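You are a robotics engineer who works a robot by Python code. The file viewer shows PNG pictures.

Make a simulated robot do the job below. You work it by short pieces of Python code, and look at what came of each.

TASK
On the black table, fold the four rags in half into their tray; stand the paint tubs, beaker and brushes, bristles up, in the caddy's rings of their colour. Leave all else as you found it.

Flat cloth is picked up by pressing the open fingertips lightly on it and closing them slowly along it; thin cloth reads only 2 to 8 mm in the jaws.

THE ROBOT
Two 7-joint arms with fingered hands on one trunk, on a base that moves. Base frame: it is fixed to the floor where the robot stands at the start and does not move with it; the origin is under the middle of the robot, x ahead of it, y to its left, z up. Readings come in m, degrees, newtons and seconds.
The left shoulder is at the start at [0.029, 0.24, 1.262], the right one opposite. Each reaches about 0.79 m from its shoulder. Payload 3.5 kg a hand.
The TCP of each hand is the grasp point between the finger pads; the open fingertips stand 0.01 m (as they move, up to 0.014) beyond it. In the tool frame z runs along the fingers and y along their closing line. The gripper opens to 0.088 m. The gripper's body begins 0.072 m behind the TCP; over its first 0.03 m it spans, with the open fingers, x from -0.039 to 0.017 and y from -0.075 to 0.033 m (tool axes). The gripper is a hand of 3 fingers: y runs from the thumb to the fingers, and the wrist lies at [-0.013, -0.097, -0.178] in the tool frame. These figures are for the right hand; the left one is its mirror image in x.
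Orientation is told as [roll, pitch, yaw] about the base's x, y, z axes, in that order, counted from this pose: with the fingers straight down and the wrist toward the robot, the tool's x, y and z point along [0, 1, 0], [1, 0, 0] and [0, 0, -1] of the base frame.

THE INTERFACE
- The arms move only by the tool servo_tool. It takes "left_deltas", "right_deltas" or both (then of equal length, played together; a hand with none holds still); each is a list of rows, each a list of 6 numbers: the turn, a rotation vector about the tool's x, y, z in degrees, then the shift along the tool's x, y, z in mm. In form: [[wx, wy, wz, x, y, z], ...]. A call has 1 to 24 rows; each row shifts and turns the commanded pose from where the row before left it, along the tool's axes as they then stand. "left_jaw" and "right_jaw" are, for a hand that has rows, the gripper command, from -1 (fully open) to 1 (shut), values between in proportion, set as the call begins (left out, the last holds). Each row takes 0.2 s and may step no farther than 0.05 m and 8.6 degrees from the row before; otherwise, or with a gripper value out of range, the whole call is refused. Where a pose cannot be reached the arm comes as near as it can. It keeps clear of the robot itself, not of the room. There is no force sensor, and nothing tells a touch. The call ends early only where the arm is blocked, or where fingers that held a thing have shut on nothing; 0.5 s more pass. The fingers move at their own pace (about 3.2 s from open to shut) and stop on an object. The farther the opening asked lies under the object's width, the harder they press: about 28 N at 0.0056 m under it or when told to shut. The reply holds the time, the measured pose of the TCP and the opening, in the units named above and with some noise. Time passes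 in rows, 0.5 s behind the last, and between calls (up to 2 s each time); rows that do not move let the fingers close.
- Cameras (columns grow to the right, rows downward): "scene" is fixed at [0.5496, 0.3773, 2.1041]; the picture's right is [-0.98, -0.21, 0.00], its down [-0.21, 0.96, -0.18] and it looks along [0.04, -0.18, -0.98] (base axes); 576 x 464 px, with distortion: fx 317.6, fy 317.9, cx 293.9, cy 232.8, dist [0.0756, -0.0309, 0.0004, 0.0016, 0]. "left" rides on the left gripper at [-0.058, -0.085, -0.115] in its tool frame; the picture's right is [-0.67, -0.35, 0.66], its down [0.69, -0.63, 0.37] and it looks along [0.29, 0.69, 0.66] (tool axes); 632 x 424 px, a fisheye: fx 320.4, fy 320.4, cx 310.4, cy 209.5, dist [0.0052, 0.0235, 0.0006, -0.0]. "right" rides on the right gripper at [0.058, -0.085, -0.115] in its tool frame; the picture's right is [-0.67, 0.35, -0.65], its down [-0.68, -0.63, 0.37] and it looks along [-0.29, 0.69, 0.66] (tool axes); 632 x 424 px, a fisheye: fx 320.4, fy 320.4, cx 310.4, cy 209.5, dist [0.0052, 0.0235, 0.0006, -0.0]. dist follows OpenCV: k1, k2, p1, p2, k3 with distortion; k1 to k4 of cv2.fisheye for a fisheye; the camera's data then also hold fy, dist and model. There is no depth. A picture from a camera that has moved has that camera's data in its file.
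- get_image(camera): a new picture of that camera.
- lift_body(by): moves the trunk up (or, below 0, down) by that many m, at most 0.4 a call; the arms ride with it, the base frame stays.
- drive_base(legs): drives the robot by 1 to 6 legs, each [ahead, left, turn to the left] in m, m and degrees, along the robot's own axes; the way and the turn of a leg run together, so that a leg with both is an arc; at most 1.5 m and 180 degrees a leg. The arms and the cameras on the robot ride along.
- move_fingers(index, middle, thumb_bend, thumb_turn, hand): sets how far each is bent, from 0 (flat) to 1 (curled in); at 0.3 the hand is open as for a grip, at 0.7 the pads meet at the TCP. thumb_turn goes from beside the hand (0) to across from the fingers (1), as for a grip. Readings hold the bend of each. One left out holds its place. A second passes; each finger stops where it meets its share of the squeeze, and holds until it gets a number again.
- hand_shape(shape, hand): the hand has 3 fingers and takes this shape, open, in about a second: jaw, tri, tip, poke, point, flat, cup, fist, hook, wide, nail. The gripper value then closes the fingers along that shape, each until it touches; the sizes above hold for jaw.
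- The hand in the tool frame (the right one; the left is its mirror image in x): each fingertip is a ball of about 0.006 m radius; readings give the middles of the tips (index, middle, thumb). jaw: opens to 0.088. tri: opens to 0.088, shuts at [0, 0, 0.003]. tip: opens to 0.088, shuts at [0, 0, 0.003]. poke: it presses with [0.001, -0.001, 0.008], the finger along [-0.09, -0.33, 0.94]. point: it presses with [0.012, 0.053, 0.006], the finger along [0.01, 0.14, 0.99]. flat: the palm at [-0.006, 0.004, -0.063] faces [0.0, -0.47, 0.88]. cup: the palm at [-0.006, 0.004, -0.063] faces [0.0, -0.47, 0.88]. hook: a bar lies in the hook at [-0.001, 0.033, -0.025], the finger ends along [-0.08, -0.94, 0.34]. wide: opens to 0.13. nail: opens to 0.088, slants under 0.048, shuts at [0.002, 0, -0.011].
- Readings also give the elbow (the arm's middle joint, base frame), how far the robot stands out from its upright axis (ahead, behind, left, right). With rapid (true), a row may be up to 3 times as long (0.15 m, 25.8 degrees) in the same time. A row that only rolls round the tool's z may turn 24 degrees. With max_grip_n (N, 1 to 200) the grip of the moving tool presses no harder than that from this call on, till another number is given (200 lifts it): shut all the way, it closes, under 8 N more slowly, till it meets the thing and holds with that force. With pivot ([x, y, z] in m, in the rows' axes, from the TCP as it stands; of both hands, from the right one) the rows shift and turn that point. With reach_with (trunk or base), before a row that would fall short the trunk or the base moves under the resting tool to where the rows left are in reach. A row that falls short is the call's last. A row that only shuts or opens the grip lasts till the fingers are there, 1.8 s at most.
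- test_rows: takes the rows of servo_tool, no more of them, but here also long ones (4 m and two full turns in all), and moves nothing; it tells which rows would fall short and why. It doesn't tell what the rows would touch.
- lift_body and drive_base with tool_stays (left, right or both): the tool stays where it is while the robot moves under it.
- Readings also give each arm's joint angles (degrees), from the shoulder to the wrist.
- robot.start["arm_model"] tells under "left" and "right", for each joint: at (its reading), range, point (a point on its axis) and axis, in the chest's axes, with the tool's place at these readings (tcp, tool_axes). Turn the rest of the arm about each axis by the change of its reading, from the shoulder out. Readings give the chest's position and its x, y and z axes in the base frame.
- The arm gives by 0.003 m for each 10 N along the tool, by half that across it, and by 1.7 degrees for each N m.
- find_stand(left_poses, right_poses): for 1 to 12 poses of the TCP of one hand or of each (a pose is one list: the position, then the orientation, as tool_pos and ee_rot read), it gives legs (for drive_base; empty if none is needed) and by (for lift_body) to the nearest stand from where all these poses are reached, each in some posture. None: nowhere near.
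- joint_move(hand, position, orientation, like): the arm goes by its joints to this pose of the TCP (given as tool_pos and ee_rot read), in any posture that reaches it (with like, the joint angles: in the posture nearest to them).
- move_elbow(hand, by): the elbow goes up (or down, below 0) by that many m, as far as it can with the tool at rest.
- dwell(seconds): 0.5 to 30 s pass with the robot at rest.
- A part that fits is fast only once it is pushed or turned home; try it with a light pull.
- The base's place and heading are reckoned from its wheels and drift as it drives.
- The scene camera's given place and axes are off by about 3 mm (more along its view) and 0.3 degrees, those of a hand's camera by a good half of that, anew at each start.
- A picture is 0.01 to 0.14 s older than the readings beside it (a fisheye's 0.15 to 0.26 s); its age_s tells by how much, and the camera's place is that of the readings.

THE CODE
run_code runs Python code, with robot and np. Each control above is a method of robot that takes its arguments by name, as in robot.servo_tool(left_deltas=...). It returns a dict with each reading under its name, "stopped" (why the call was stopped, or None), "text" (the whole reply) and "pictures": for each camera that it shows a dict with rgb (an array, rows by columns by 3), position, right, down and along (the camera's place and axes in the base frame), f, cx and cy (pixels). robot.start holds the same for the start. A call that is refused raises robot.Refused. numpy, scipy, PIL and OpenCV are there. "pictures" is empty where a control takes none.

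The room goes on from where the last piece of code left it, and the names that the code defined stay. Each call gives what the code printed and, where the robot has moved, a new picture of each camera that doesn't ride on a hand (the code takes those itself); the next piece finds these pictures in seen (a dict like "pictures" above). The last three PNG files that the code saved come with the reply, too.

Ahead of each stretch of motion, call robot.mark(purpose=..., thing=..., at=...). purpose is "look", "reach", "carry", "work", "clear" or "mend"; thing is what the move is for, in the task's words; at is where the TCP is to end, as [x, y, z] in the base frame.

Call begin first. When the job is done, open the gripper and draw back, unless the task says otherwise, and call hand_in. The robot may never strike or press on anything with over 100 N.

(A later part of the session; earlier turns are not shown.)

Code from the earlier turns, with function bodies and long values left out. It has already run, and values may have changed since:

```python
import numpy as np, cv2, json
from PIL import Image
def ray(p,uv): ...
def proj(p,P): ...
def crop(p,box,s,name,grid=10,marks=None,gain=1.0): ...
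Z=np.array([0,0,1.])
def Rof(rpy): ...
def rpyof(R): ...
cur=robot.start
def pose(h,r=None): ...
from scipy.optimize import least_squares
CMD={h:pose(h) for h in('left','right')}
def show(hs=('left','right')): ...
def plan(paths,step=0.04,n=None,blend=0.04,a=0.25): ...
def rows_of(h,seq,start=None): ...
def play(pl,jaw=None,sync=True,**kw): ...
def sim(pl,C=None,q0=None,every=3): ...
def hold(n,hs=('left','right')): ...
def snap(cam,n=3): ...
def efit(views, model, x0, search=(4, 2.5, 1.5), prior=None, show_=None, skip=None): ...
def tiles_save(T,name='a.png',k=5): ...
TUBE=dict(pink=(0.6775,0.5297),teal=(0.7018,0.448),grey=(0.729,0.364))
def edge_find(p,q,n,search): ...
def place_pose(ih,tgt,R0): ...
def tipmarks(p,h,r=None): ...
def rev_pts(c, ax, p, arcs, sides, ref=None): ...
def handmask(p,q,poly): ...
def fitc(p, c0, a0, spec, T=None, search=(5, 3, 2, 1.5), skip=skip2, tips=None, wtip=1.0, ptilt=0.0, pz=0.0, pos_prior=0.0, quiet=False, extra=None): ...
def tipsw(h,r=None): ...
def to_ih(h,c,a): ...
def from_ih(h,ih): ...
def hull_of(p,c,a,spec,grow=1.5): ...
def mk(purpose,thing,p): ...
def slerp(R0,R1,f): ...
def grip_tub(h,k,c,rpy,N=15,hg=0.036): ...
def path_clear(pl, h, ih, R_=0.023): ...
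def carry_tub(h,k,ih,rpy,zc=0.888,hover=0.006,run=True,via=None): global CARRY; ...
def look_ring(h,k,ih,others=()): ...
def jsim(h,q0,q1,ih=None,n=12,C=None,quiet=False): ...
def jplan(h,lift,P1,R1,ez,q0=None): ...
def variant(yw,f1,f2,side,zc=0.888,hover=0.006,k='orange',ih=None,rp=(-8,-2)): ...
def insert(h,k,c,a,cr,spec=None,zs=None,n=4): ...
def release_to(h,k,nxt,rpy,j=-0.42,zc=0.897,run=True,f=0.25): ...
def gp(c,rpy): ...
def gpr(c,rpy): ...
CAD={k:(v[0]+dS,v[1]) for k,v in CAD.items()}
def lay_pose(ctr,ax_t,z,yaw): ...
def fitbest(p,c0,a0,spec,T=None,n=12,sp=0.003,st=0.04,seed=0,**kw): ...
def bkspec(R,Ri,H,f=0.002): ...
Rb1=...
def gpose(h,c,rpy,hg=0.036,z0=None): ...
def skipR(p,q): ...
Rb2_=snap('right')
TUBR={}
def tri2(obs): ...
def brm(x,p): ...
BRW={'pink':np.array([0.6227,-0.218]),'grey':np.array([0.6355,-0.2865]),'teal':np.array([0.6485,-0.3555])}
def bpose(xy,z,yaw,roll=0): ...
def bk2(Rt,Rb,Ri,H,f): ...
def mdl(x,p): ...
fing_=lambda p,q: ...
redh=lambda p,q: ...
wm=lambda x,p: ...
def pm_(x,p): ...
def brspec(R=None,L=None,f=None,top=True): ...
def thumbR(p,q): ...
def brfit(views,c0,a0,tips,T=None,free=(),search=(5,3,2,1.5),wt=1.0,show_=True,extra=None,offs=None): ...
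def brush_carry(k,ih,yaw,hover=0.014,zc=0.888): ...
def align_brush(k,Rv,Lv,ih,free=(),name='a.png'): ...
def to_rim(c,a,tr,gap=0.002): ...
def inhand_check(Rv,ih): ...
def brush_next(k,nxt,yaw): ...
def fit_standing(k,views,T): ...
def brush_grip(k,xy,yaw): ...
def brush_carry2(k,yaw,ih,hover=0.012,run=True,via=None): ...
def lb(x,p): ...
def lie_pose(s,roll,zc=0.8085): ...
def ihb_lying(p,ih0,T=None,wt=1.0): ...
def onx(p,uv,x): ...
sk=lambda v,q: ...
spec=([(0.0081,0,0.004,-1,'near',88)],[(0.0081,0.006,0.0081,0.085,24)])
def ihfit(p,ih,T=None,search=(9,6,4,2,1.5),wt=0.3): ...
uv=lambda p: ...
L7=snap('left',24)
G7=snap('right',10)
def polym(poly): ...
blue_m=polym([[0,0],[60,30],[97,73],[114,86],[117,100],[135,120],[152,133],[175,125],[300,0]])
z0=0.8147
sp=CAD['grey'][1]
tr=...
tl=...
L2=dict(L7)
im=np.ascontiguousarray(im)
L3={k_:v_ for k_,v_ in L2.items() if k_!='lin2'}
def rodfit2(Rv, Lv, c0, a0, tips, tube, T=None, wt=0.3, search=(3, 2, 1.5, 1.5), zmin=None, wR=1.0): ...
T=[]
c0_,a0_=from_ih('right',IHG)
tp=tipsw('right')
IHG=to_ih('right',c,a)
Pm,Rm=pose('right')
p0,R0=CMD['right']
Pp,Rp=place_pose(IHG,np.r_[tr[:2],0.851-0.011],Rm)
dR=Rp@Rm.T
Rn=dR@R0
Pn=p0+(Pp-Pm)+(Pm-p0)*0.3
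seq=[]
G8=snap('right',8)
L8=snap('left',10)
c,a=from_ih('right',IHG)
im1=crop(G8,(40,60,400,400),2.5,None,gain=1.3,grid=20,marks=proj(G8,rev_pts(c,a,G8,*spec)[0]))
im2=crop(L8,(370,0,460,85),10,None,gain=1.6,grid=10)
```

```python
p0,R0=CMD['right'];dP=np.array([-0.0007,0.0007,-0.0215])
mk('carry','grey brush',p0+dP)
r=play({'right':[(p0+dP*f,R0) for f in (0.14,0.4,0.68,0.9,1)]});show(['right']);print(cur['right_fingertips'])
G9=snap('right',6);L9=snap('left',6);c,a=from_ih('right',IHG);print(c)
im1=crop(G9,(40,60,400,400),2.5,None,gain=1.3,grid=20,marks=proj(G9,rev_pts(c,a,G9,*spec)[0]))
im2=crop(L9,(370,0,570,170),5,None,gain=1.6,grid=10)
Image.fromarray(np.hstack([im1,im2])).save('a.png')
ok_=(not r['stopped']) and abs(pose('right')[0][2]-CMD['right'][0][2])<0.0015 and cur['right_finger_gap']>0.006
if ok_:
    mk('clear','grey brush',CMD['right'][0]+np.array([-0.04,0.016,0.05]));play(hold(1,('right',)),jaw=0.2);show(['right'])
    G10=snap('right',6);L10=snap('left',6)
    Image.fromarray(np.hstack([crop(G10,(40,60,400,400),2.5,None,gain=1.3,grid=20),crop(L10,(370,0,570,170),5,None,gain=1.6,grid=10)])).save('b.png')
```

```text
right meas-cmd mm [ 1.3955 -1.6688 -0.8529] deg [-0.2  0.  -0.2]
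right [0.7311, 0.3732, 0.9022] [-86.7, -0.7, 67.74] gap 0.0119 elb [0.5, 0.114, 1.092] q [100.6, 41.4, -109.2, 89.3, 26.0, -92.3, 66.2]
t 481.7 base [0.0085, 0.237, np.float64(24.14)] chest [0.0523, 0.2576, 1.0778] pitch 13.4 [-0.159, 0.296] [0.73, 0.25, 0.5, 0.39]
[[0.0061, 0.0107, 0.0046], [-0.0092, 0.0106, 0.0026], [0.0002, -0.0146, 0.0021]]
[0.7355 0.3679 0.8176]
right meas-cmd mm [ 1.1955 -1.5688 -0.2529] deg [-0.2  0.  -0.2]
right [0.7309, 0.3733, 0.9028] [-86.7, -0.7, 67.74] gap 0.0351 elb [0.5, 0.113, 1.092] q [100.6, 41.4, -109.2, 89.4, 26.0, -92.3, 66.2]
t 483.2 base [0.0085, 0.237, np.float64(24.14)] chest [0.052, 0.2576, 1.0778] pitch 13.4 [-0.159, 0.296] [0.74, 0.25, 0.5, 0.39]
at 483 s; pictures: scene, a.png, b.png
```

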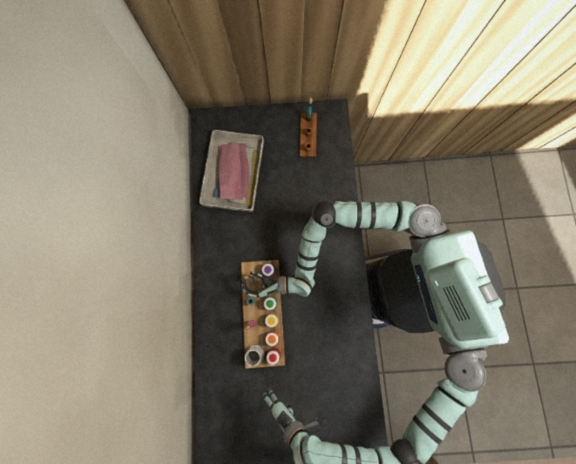

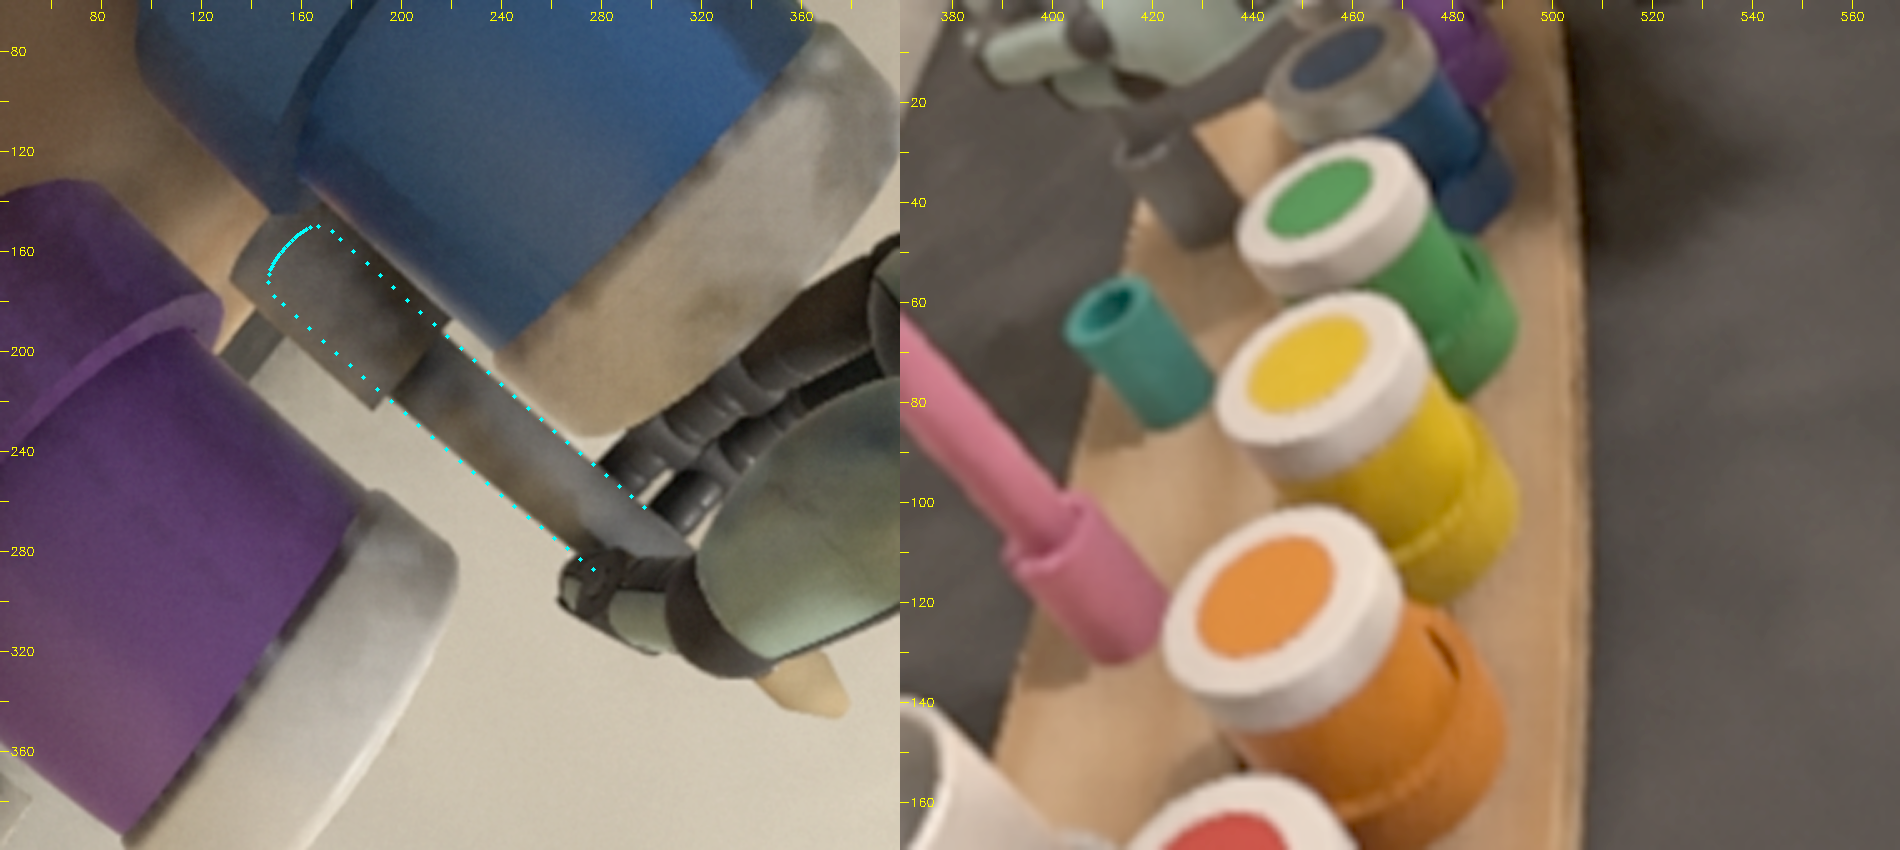

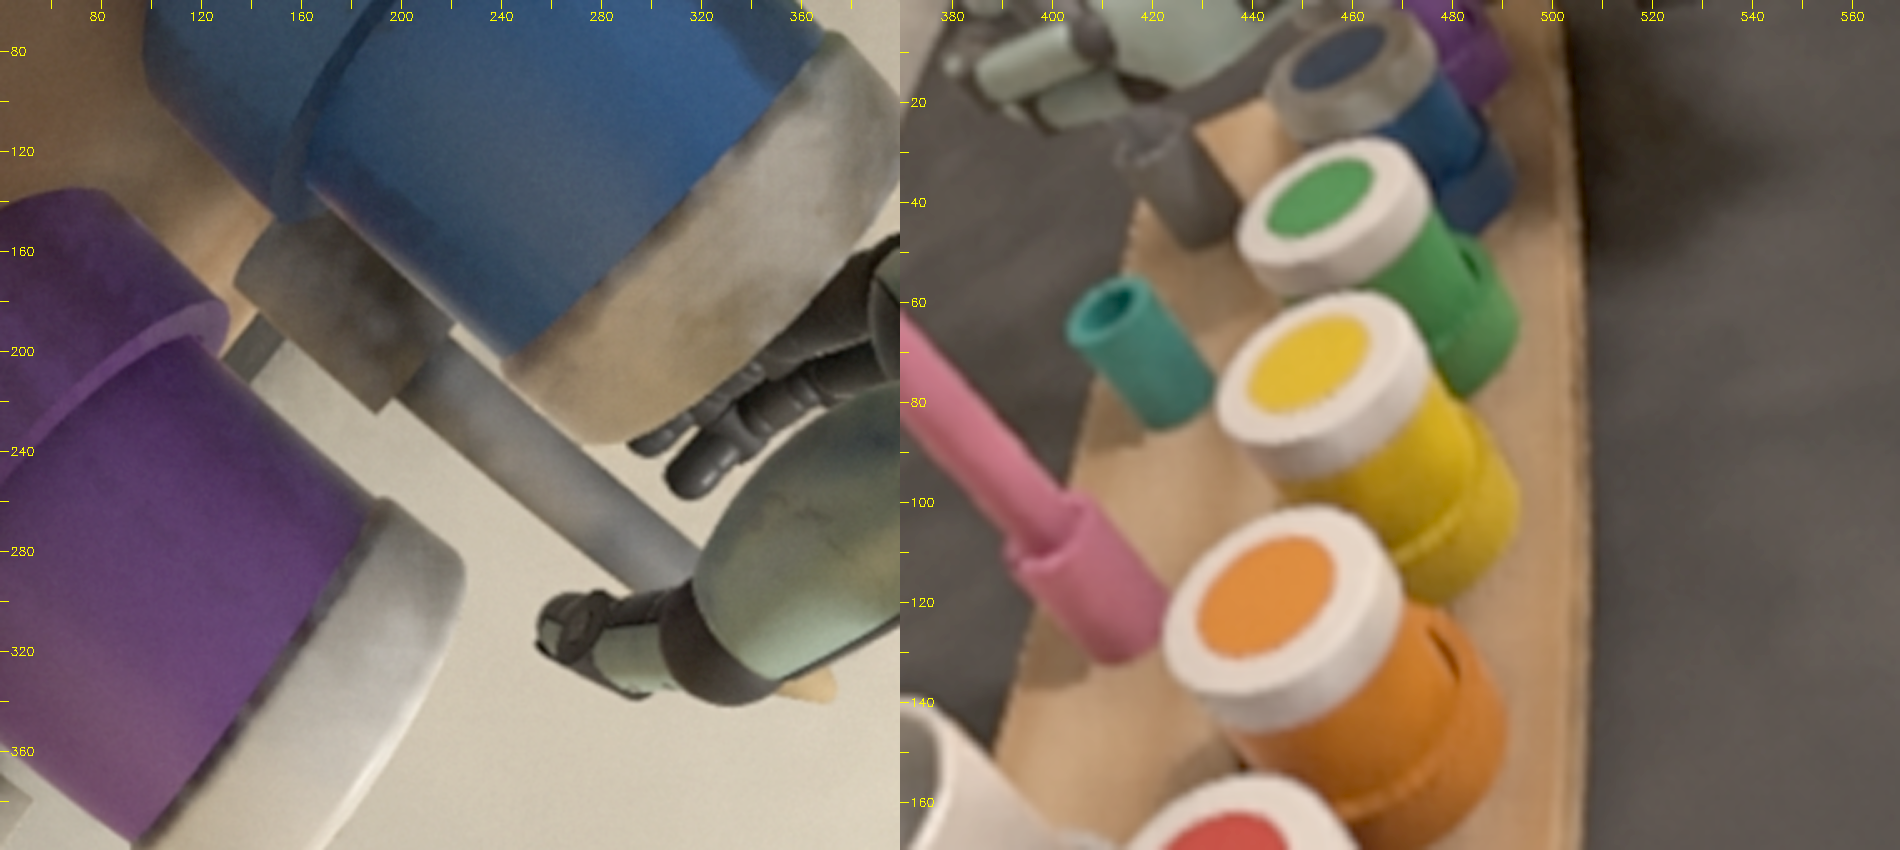

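```python
P,R=CMD['right'];zt=R[:,2]
bt=np.r_[BRW['teal'],0.899]
def side_pose(c,yaw,roll=-87): 
    R_=Rof([roll,0,yaw]);return np.array(c)-R_@np.array([0,-0.003,0.0018]),R_
for yaw in (25,40):
    g,Rg=side_pose(bt,yaw);pre=g-Rg[:,2]*0.055+Rg[:,1]*-0.012+Z*0.004
    w=[(P-zt*0.022+Z*0.012,R),(P+np.array([-0.065,0.005,0.045]),R),(np.array([0.655,0.24,0.95]),Rof([-87,0,62])),(np.array([0.625,-0.17,0.925]),Rof([-87,0,yaw+4])),(pre,Rg),(g,Rg)]
    pl=plan({'right':w},step=0.045,blend=0.03);print('yaw',yaw,len(pl['right']));o=sim(pl,every=4)
    q0={'right':o['right'][-1][0]};sv=CMD['right'];CMD['right']=(g,Rg)
    Pt,Rt=side_pose(np.r_[TUBR['teal'][:2],0.947],92)
    w2=[(g+Z*0.06,Rg),(np.array([0.645,-0.1,0.965]),Rof([-87,0,yaw+15])),(np.array([0.665,0.40,0.968]),Rt),(Pt+Z*0.015,Rt),(Pt-Z*0.045,Rt)]
    pl2=plan({'right':w2},step=0.045,blend=0.03);o=sim(pl2,q0=q0,every=5);CMD['right']=sv
print([j['range'] for j in robot.start['arm_model']['right']['joints']] if 'joints' in robot.start['arm_model']['right'] else robot.start['arm_model']['right'].keys())
```

```text
yaw 25 23
right 0 tcp [0.721 0.378 0.908] elb [0.503 0.118 1.093] v -0.033 q [ 101.   41. -108.   91.   27.  -94.   66.] err 0.0002
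right 4 tcp [0.661 0.332 0.949] elb [0.506 0.07  1.113] v -0.079 q [ 101.   51. -103.  113.   36. -113.   69.] err 0.0000
right 8 tcp [0.649 0.158 0.945] elb [ 0.474 -0.06   1.125] v -0.195 q [  96.   76. -109.  132.   33. -120.   76.] err 0.0000
right 12 tcp [ 0.636 -0.017  0.934] elb [ 0.393 -0.157  1.146] v -0.265 q [  92.  100. -117.  136.   21. -112.   78.] err 0.0000
right 16 tcp [ 0.623 -0.191  0.922] elb [ 0.313 -0.2    1.165] v -0.282 q [  86.  117. -123.  125.    6.  -93.   80.] err 0.0000
right 20 tcp [ 0.63  -0.327  0.903] elb [ 0.31  -0.201  1.165] v -0.282 q [  80.  117. -128.  102.   -9.  -74.   93.] err 0.0000
right 22 tcp [ 0.647 -0.35   0.899] elb [ 0.325 -0.197  1.158] v -0.283 q [  79.  114. -129.   95.  -10.  -70.   96.] err 0.0000
right 0 tcp [ 0.647 -0.35   0.909] elb [ 0.317 -0.199  1.162] v -0.282 q [  80.  116. -127.   96.  -11.  -68.   94.] err 0.0000
right 5 tcp [ 0.646 -0.248  0.962] elb [ 0.272 -0.208  1.18 ] v -0.278 q [  84.  126. -116.  116.   -6.  -69.   73.] err 0.0000
right 10 tcp [ 0.648 -0.027  0.965] elb [ 0.348 -0.184  1.16 ] v -0.277 q [  91.  111. -112.  137.    8.  -92.   65.] err 0.0000
right 15 tcp [0.657 0.193 0.967] elb [ 0.458 -0.085  1.137] v -0.214 q [  97.   82. -106.  133.   13.  -95.   61.] err 0.0000
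right 20 tcp [0.674 0.41  0.967] elb [0.503 0.057 1.13 ] v -0.092 q [ 104.   55. -105.  108.    7.  -72.   55.] err 0.0000
right 25 tcp [0.708 0.456 0.902] elb [0.504 0.113 1.079] v -0.038 q [  98.   42. -105.   88.   -1.  -66.   59.] err 0.0002
yaw 40 23
right 0 tcp [0.721 0.378 0.908] elb [0.503 0.118 1.093] v -0.033 q [ 101.   41. -108.   91.   27.  -94.   66.] err 0.0002
right 4 tcp [0.661 0.331 0.949] elb [0.506 0.069 1.113] v -0.081 q [ 101.   52. -103.  113.   36. -113.   69.] err 0.0000
right 8 tcp [0.649 0.154 0.945] elb [ 0.468 -0.07   1.131] v -0.203 q [  97.   79. -111.  133.   27. -115.   74.] err 0.0000
right 12 tcp [ 0.636 -0.023  0.934] elb [ 0.361 -0.178  1.154] v -0.275 q [  94.  108. -124.  136.    1.  -95.   73.] err 0.0000
right 16 tcp [ 0.62  -0.2    0.921] elb [ 0.271 -0.211  1.172] v -0.281 q [  87.  125. -129.  122.  -24.  -73.   83.] err 0.0001
right 20 tcp [ 0.624 -0.332  0.903] elb [ 0.288 -0.208  1.166] v -0.283 q [  85.  121. -139.   97.  -37.  -68.  108.] err 0.0000
right 22 tcp [ 0.647 -0.349  0.899] elb [ 0.314 -0.202  1.158] v -0.284 q [  85.  116. -141.   89.  -36.  -67.  114.] err 0.0000
right 0 tcp [ 0.647 -0.349  0.909] elb [ 0.302 -0.205  1.162] v -0.284 q [  86.  118. -139.   90.  -38.  -64.  112.] err 0.0000
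right 5 tcp [ 0.646 -0.247  0.962] elb [ 0.245 -0.212  1.182] v -0.274 q [  85.  131. -121.  112.  -37.  -54.   87.] err 0.0000
right 10 tcp [ 0.648 -0.027  0.965] elb [ 0.309 -0.2    1.168] v -0.281 q [  90.  119. -115.  135.  -16.  -70.   65.] err 0.0000
right 15 tcp [0.657 0.193 0.967] elb [ 0.445 -0.103  1.142] v -0.227 q [  97.   87. -108.  134.    3.  -84.   58.] err 0.0000
right 20 tcp [0.674 0.41  0.967] elb [0.504 0.055 1.127] v -0.093 q [ 103.   55. -104.  108.    7.  -72.   54.] err 0.0000
right 25 tcp [0.708 0.456 0.902] elb [0.504 0.112 1.076] v -0.039 q [  97.   42. -104.   88.   -1.  -66.   58.] err 0.0002
dict_keys(['at', 'range', 'point', 'axis', 'slides', 'tcp', 'tool_axes'])
at 483 s; pictures: none, as the robot has not moved
```

```python
P,R=CMD['right'];zt=R[:,2]
g,Rg=side_pose(bt,25);pre=g-Rg[:,2]*0.06+Rg[:,1]*0.026+Z*0.004
w=[(P-zt*0.024+Z*0.012,R),(P+np.array([-0.068,0.005,0.045]),R),(np.array([0.65,0.24,0.95]),Rof([-87,0,61])),(np.array([0.643,-0.17,0.915]),Rof([-87,0,28])),(pre,Rg)]
pl=plan({'right':w},step=0.046,blend=0.025,a=0.28);print(len(pl['right']))
# least gap of the fingertips to the standing grey brush
tips_=np.array(cur['right_fingertips']);sq=[CMD['right']]+pl['right'];m_=9
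for (pa,Ra),(pb,Rb) in zip(sq[:-1],sq[1:]):
    for t_ in (0.25,0.5,0.75,1):
        tw=pa*(1-t_)+pb*t_+tips_@Ra.T;m_=min(m_,np.linalg.norm(tw[:,:2]-tr[:2],axis=1).min()-0.014)
print('gap to grey',m_,[p.round(3) for p,_ in pl['right'][:6]])
tx=robot.test_rows(right_deltas=rows_of('right',pl['right']))['text'];print(tx[:60])
if m_>0.005 and tx.startswith('every'):
    mk('clear','grey brush',P+np.array([-0.068,0.005,0.045]));mk('reach','teal brush',g);play(pl,jaw=0.28);show(['right']);print(cur['right_fingertips'])
    T1=snap('right',8);L11=snap('left',6)
    crop(T1,(0,0,632,424),2,'a.png',gain=1.4,grid=20,marks=proj(T1,np.array([np.r_[BRW['teal'],z_] for z_ in (0.848,0.88,0.9155)])))
    crop(L11,(300,0,520,220),4,'b.png',gain=1.5,grid=0)
```

```text
21
gap to grey 0.00796113435485791 [array([0.721, 0.378, 0.908]), array([0.706, 0.383, 0.917]), array([0.685, 0.382, 0.932]), array([0.664, 0.371, 0.946]), array([0.658, 0.335, 0.949]), array([0.654, 0.29 , 0.949])]
every row is in reach
right fingertips at the last pose, as 
right meas-cmd mm [-0.7009 -0.789  -0.4344] deg [-0.1  0.  -0.3]
right [0.645, -0.2851, 0.9058] [-87.1, 0.1, 24.74] gap 0.0335 elb [0.315, -0.202, 1.163] q [76.2, 116.1, -118.6, 108.2, -0.6, -79.1, 86.0]
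t 488.6 base [0.0085, 0.237, np.float64(24.14)] chest [0.0518, 0.2557, 1.0767] pitch 13.4 [-0.159, 0.296] [0.72, 0.25, 0.5, 0.75]
[[0.0049, 0.0223, 0.0028], [-0.0088, 0.0221, 0.0029], [0.0, -0.0231, 0.0019]]
at 489 s; pictures: scene, a.png, b.png
```

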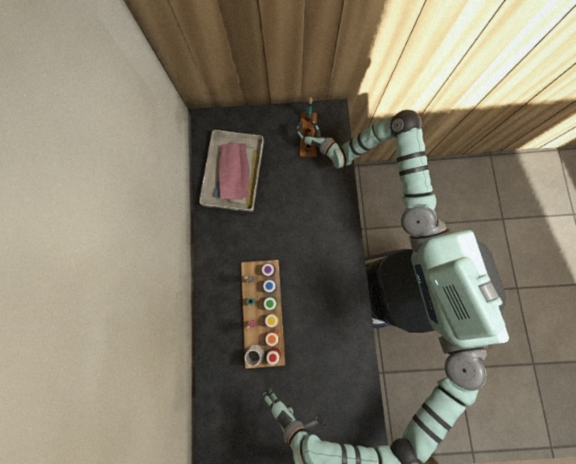

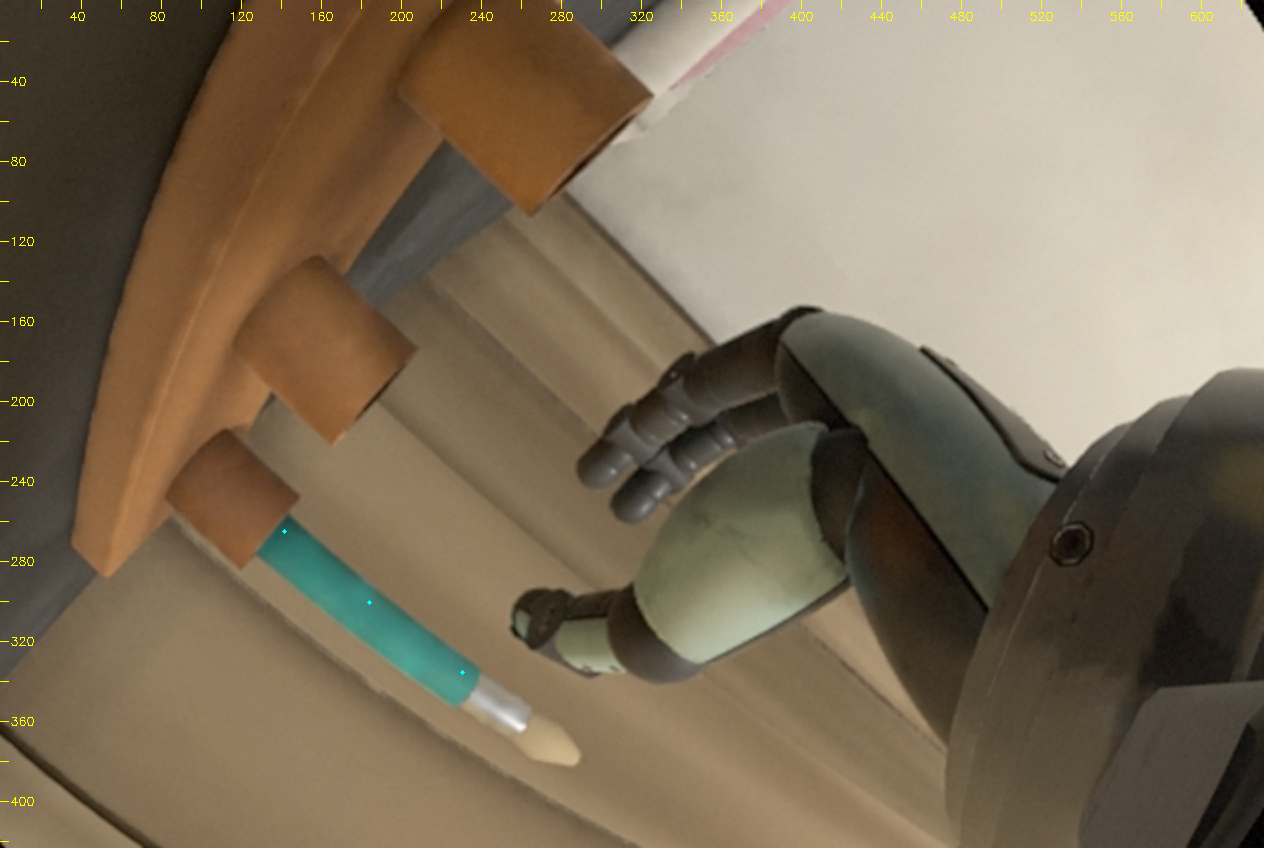

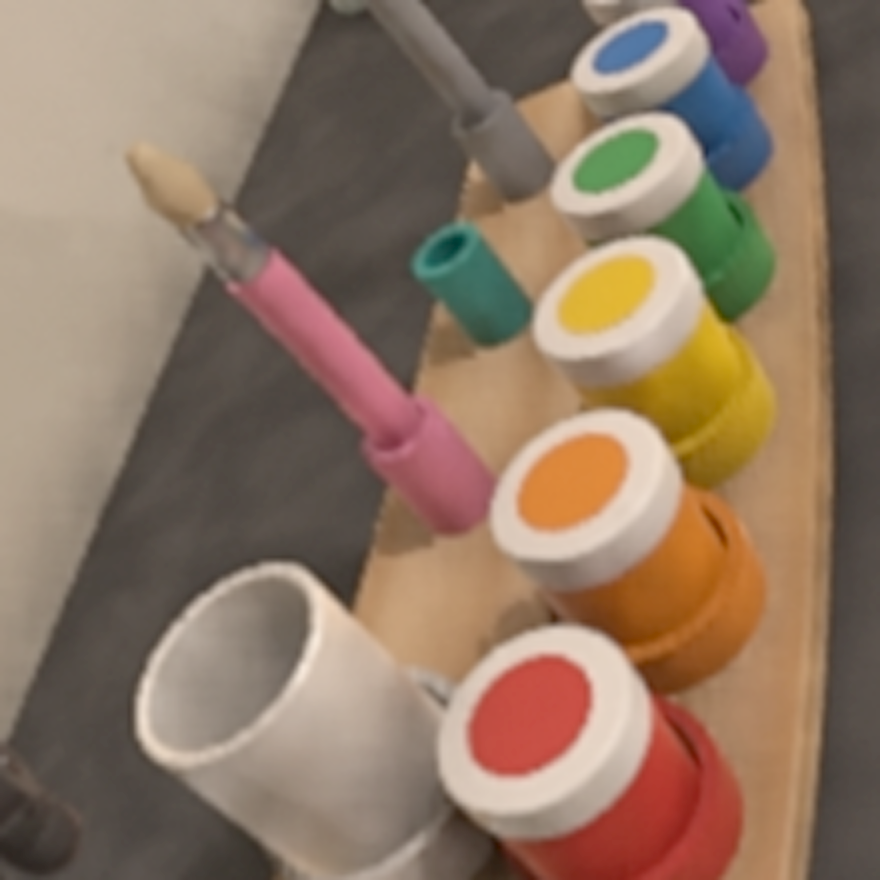

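```python
def mt(x,p):
    a=np.r_[x[2:4]/100,1];a/=np.linalg.norm(a);c=np.r_[x[:2]/1000,0.90]
    return rev_pts(c,a,p,[],[(x[4]/1000,-0.046,x[4]/1000,0.016,26)])
T=[];x0=np.array([644.3,-353.5,0,0,8.1])
xt1,e,n=efit([T1],mt,x0,search=(5,3,2,1.5),prior=np.array([0.01,0.01,0.3,0.3,20]),show_=T);print('one view',xt1.round(2),e,n)
for vs in ([Rb1,Rb2_,T1],[Rb2_,T1],[Rb1,T1]):
    xt,e,n=efit(vs,mt,xt1,search=(5,3,2,1.5),prior=np.array([0.01,0.01,0.05,0.05,0.5]),show_=T if len(vs)==3 else None);print(xt.round(2),e,n)
    if len(vs)==3: xt3=xt
tiles_save(T,'a.png')
print([np.round(v['position'],3) for v in (Rb1,Rb2_,T1)])
# height of the handle's top and of the bristle tip
def z_on_axis(p,px,xy):
    d=ray(p,px)[0];o=np.array(p['position']);t=np.linalg.norm(xy-o[:2])/np.linalg.norm(d[:2]);return o[2]+d[2]*t
print(z_on_axis(T1,(235,344.5),xt3[:2]/1000),z_on_axis(T1,(289,381),xt3[:2]/1000),z_on_axis(T1,(134.5,265),xt3[:2]/1000))
```

```text
one view [ 656.36 -369.18   -0.33   -0.14    8.1 ] 0.166110069499215 52
[ 666.11 -379.93    3.6    -4.24    8.59] 0.14250921211829126 152
[ 665.76 -379.53    3.71   -4.48    8.56] 0.131433779060813 103
[ 666.03 -379.84    2.48   -3.03    8.6 ] 0.14697322260168583 101
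[array([ 0.524, -0.182,  1.008]), array([ 0.525, -0.183,  0.958]), array([ 0.515, -0.212,  0.852])]
0.9335194904400784 0.9878992967650959 0.8434943350525359
at 489 s; pictures: a.png
```

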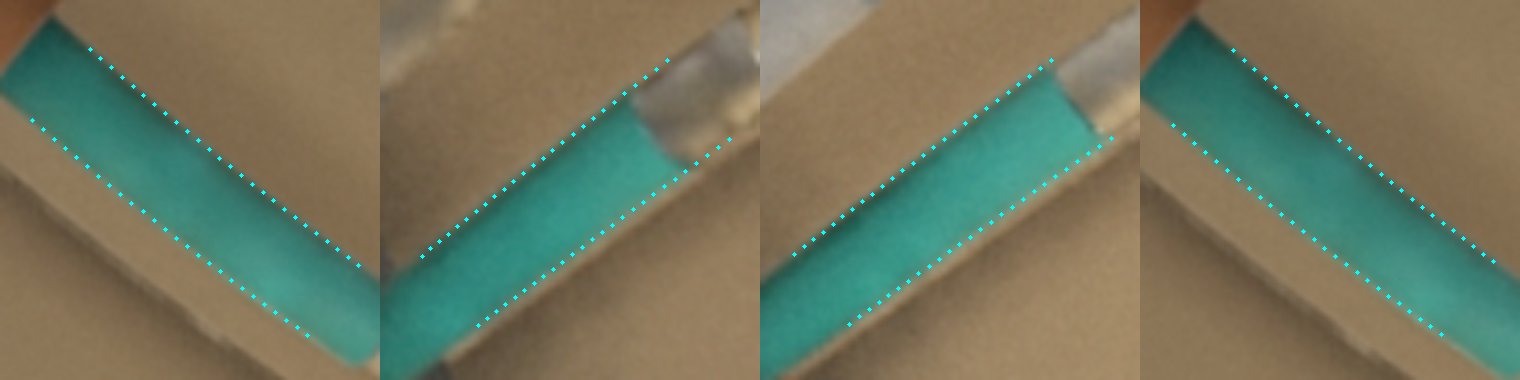

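```python
ims=[]
for v in (Rb1,Rb2_,T1):
    q=proj(v,np.r_[BRW['teal'],0.94]).astype(int);print(q)
    ims.append(crop(v,(q[0]-50,max(0,q[1]-50),q[0]+50,max(0,q[1]-50)+100),6,None,gain=1.3,grid=10))
Image.fromarray(np.hstack(ims)).save('a.png')
def mt2(x,p):
    a=np.r_[x[2:4]/100,1];a/=np.linalg.norm(a);c=np.r_[x[:2]/1000,0.90]
    return rev_pts(c,a,p,[(x[4]/1000-0.001,x[5]/1000,0,1,'near',50)],[(x[4]/1000,-0.044,x[4]/1000,0.012,26)])
T=[]
for h0 in (17,20):
    xt,e,n=efit([Rb1,Rb2_,T1],mt2,np.array([644.0,-354.0,0,0,7.3,h0]),search=(5,3,2,1.5),prior=np.array([0.01,0.01,0.3,0.3,0.05,0.02]),show_=T if h0==20 else None);print(xt.round(2),e,n)
tiles_save(T,'b.png')
S=snap('scene',8);q=proj(S,np.r_[BRW['teal'],0.9]).astype(int)
crop(S,(q[0]-20,q[1]-20,q[0]+20,q[1]+20),18,'s.png',gain=1.3,grid=0,marks=proj(S,np.array([np.r_[xt[:2]/1000,z_] for z_ in (0.845,0.88,0.92,0.965)]+list(tipsw('right')))))
```

```text
[377  70]
[437  26]
[260 356]
[ 665.57 -379.27    0.67   -0.74    8.62    8.38] 0.14715488463162846 167
[ 655.45 -366.47  -33.72   42.92    8.7    27.47] 0.268358272745182 172
at 489 s; pictures: a.png, b.png, s.png
```

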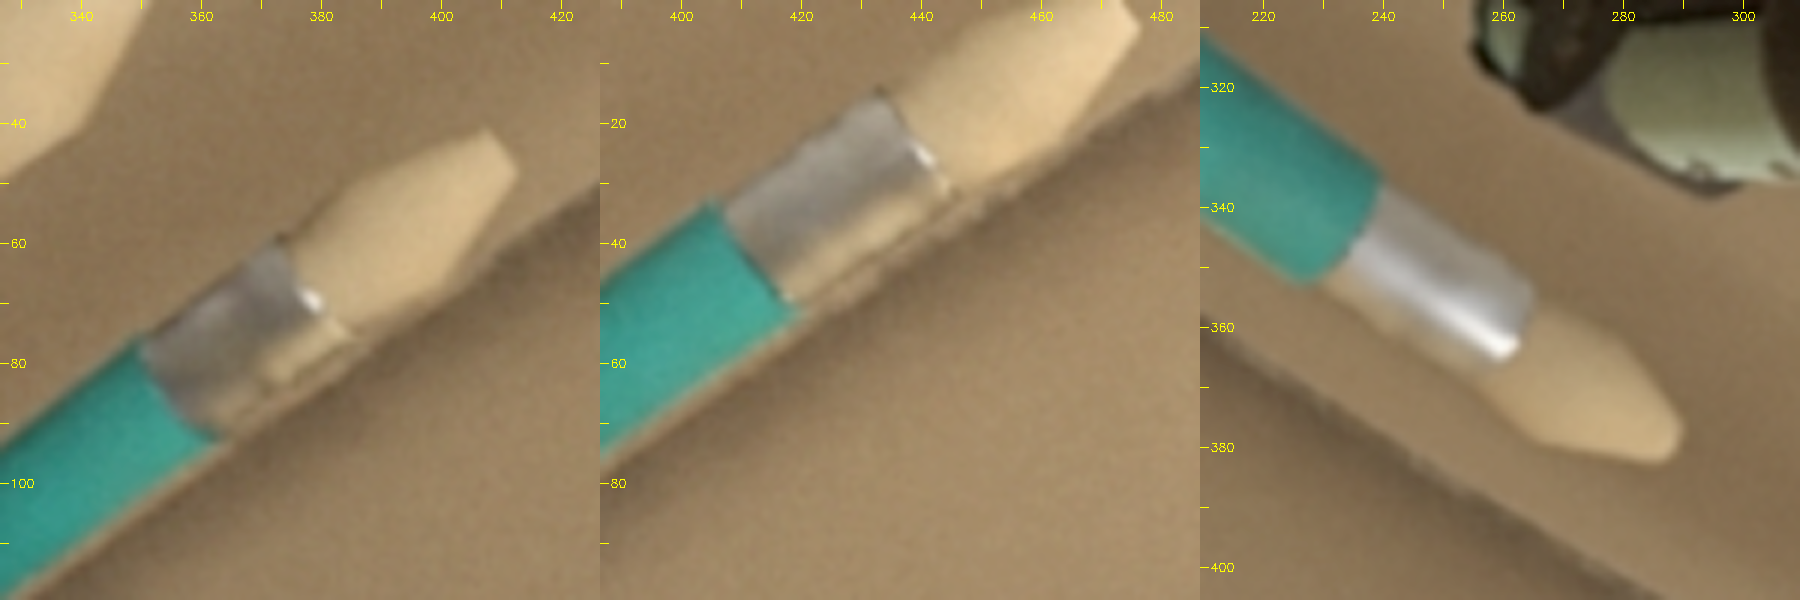

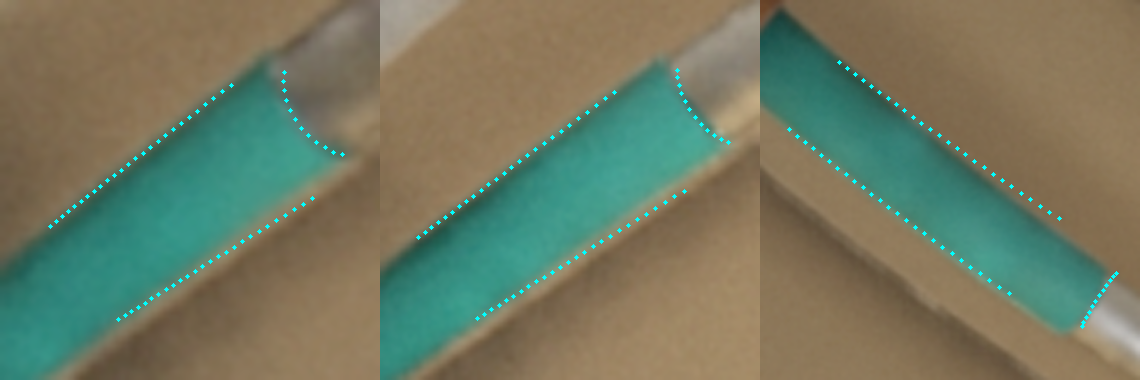

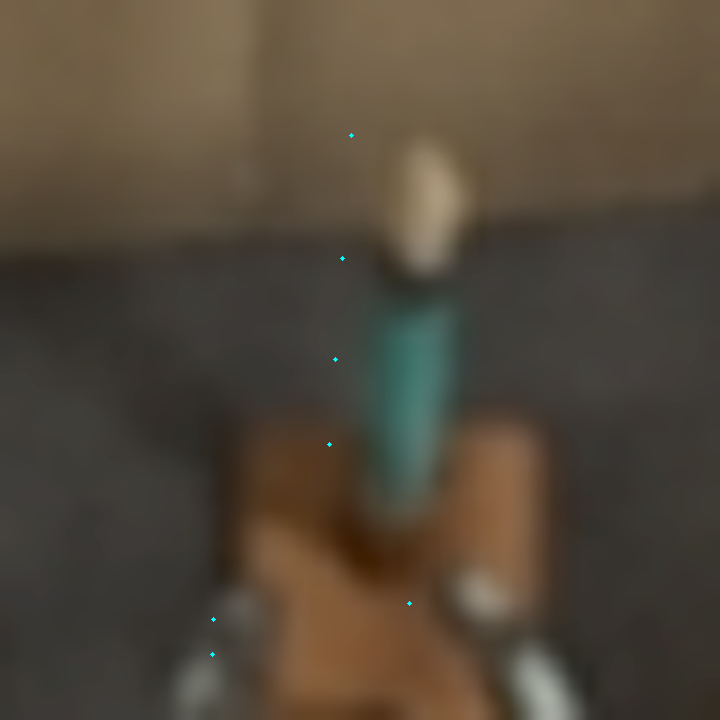

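```python
def tri3(obs):
    A=np.zeros((3,3));b=np.zeros(3)
    for v,px in obs:
        d=ray(v,px)[0];d=d/np.linalg.norm(d);M=np.eye(3)-np.outer(d,d);A+=M;b+=M@np.array(v['position'])
    X=np.linalg.solve(A,b);return X,[np.round(proj(v,X)-px,1).tolist() for v,px in obs]
top,er=tri3([(Rb1,(356.2,84)),(Rb2_,(412.7,42.5)),(T1,(233.5,343.5))]);print('handle top',top,er)
tip,er=tri3([(Rb1,(410.3,45)),(Rb2_,(474,2)),(T1,(287.5,379))]);print('tip',tip,er)
def mt3(x,p):
    a=np.r_[x[2:4]/100,1];a/=np.linalg.norm(a);c=np.r_[x[:2]/1000,top[2]]
    return rev_pts(c,a,p,[],[(x[4]/1000,-0.062,x[4]/1000,-0.004,26)])
T=[]
xt,e,n=efit([T1],mt3,np.r_[top[:2]*1000,0,0,7.4],search=(5,3,2,1.5),prior=np.array([1,1,0.3,0.3,0.01]),show_=T);print(xt.round(2),e,n)
# sleeve in the same picture: its size is like the other sleeves'
for z_,pxs in ((0.848,[(149,247),(121,284)]),):
    d=[ray(T1,px)[0] for px in pxs];d=[v/np.linalg.norm(v) for v in d];print('sleeve half width',np.linalg.norm(d[0]-d[1])/2*np.linalg.norm(top[:2]-T1['position'][:2]))
q=proj(S,top).astype(int)
crop(S,(q[0]-20,q[1]-15,q[0]+20,q[1]+25),18,'s.png',gain=1.3,grid=0,marks=proj(S,np.array([np.r_[top[:2],z_] for z_ in (0.845,0.88)]+[top,tip]+list(tipsw('right')))))
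tiles_save(T,'b.png')
```

```text
handle top [ 0.647  -0.3553  0.9207] [[1.5, 1.2], [0.9, 1.2], [1.5, -3.1]]
tip [ 0.6477 -0.3565  0.9677] [[1.4, 1.7], [0.9, 0.6], [1.0, -2.7]]
[ 644.12 -355.36    0.07   -0.04    7.36] 0.18801585807869653 52
sleeve half width 0.013681662576896054
at 489 s; pictures: s.png, b.png
```

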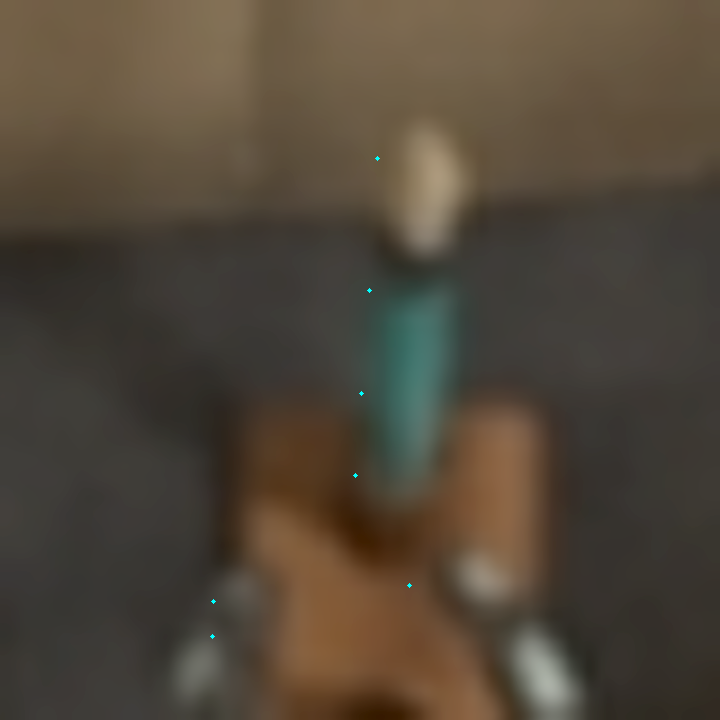

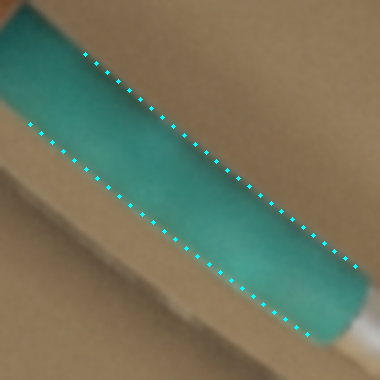

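```python
print(CAD['teal'][1])
bt=np.array([0.6443,-0.3555,0.902]);g,Rg=side_pose(bt,25);P,R=CMD['right'];lag=pose('right')[0]-P
g=g-lag*0.7
pl=plan({'right':[(g-Rg[:,2]*0.030+Rg[:,1]*0.004,Rg),(g,Rg)]},n=8,blend=0.02,a=0.35)
tips_=np.array(cur['right_fingertips']);print(min(np.linalg.norm((p+tips_@R_.T)[:,:2]-bt[:2],axis=1).min() for p,R_ in pl['right']))
mk('reach','teal brush',g);play(pl);show(['right']);print(cur['right_fingertips'])
T2=snap('right',8);T=[]
skT=lambda p,q:handmask(p,q,[[255,300],[258,290],[275,288],[310,286],[322,255],[400,200],[470,300],[350,350],[300,345],[256,325]])|((p is T2)&handmask(p,q,[[284,232],[300,215],[340,230],[325,266],[303,262],[288,247]]))
xu,e,n=efit([T1,T2],mt3,xt,search=(5,3,2,1.5),prior=np.array([0.02,0.02,0.1,0.1,0.01]),show_=T,skip=lambda p,q:skT(p,q)&(p is T2));print(xu.round(2),e,n)
a=np.r_[xu[2:4]/100,1];c=np.r_[xu[:2]/1000,top[2]]-a*(top[2]-0.902);ih=to_ih('right',c,a/np.linalg.norm(a));print(ih[0]*1000,ih[1])
tiles_save(T,'b.png');crop(T2,(120,120,400,380),4,'a.png',gain=1.3,grid=20,marks=tipmarks(T2,'right'))
```

```text
([(np.float64(0.01340968486918403), np.float64(0.036246816694249305), 0, 1, 'far', 85), (np.float64(0.008977373682434583), np.float64(0.036246816694249305), 0, 1, 'near', 175), (np.float64(0.01340968486918403), 0, 0, -1, 'near', 80)], [(np.float64(0.01340968486918403), 0.004, np.float64(0.01340968486918403), np.float64(0.03224681669424931), 5)])
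0.01932989824998371
right meas-cmd mm [-0.5499 -1.2493 -0.0983] deg [-0.  -0.  -0.3]
right [0.6462, -0.3533, 0.9023] [-87.0, 0.0, 24.74] gap 0.0335 elb [0.317, -0.202, 1.161] q [71.3, 115.2, -120.5, 95.9, -10.0, -69.6, 95.5]
t 490.5 base [0.0085, 0.237, np.float64(24.14)] chest [0.0518, 0.2555, 1.0767] pitch 13.4 [-0.159, 0.296] [0.72, 0.25, 0.5, 0.81]
[[0.0049, 0.0223, 0.0028], [-0.0088, 0.0221, 0.0029], [0.0, -0.0231, 0.0019]]
[ 650.08 -362.21   -1.03    0.73    7.77] 0.153198643780378 97
[-0.2195 -0.0862  9.9197] [-0.998  -0.0063 -0.0633]
at 491 s; pictures: scene, b.png, a.png
```

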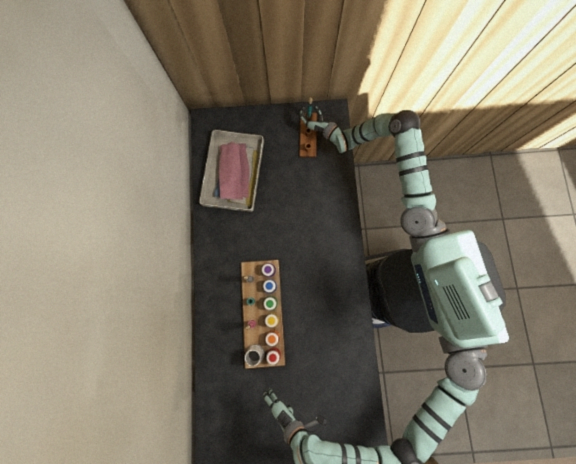

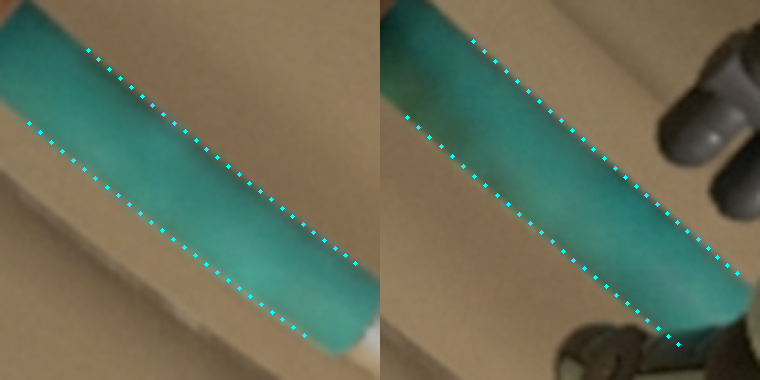

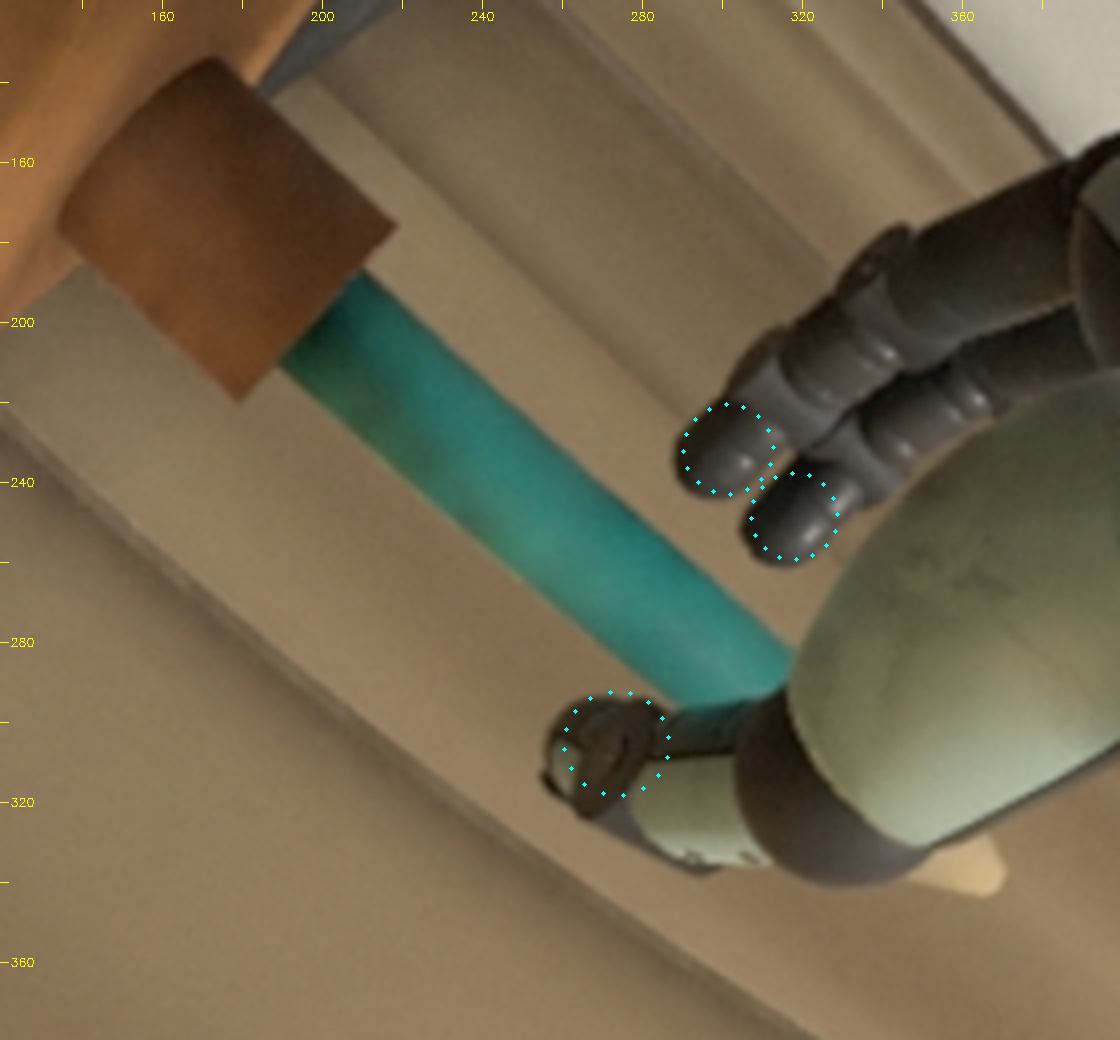

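```python
S=snap('scene',12);q=proj(S,top).astype(int)
im1=crop(S,(q[0]-16,q[1]-12,q[0]+20,q[1]+24),22,None,gain=1.3,grid=0)
Image.fromarray(im1).save('s.png');print(q)
crop(T2,(0,0,632,424),2,'a.png',gain=1.3,grid=20)
def sleeve(v,xy,T,R0=13.7):
    m=lambda x,p:rev_pts(np.r_[x[:2]/1000,0.8175],Z,p,[],[(x[2]/1000,0.006,x[2]/1000,0.026,14)])
    return m
SL0={'pink':[621,-215],'grey':[633,-284.5],'teal':[646,-356]}
T=[]
for k_,xy in SL0.items():
    m=sleeve(None,None,None);out=[]
    for v in (T1,T2):
        qq=proj(v,np.r_[np.array(xy)/1000,0.835])
        if not(20<qq[0]<610 and 15<qq[1]<410): continue
        x_,e,n=efit([v],m,np.r_[xy,13.7],search=(9,6,3,2,1.5),prior=np.array([0.002,0.002,30]),show_=T);d_=x_[:2]-v['position'][:2]*1000
        print(k_,'T1' if v is T1 else 'T2',x_.round(1),'dist %.1f'%np.linalg.norm(d_),'dir %.2f'%np.degrees(np.arctan2(d_[1],d_[0])),round(e,2),n)
tiles_save(T,'b.png');print(T1['position'],T2['position'])
```

```text
[307 105]
pink T1 [ 620.  -215.5   13.7] dist 105.1 dir -2.15 0.06 4
grey T1 [ 630.3 -286.9   13.7] dist 137.7 dir -33.17 0.22 28
grey T2 [ 643.1 -280.9   13.7] dist 126.8 dir -0.58 0.06 7
teal T1 [ 643.1 -354.2   13.7] dist 191.7 dir -48.09 0.11 28
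teal T2 [ 644.5 -358.9   13.7] dist 150.8 dir -31.70 0.15 28
[ 0.515  -0.2115  0.8518] [ 0.5162 -0.2796  0.8484]
at 491 s; pictures: s.png, a.png, b.png
```

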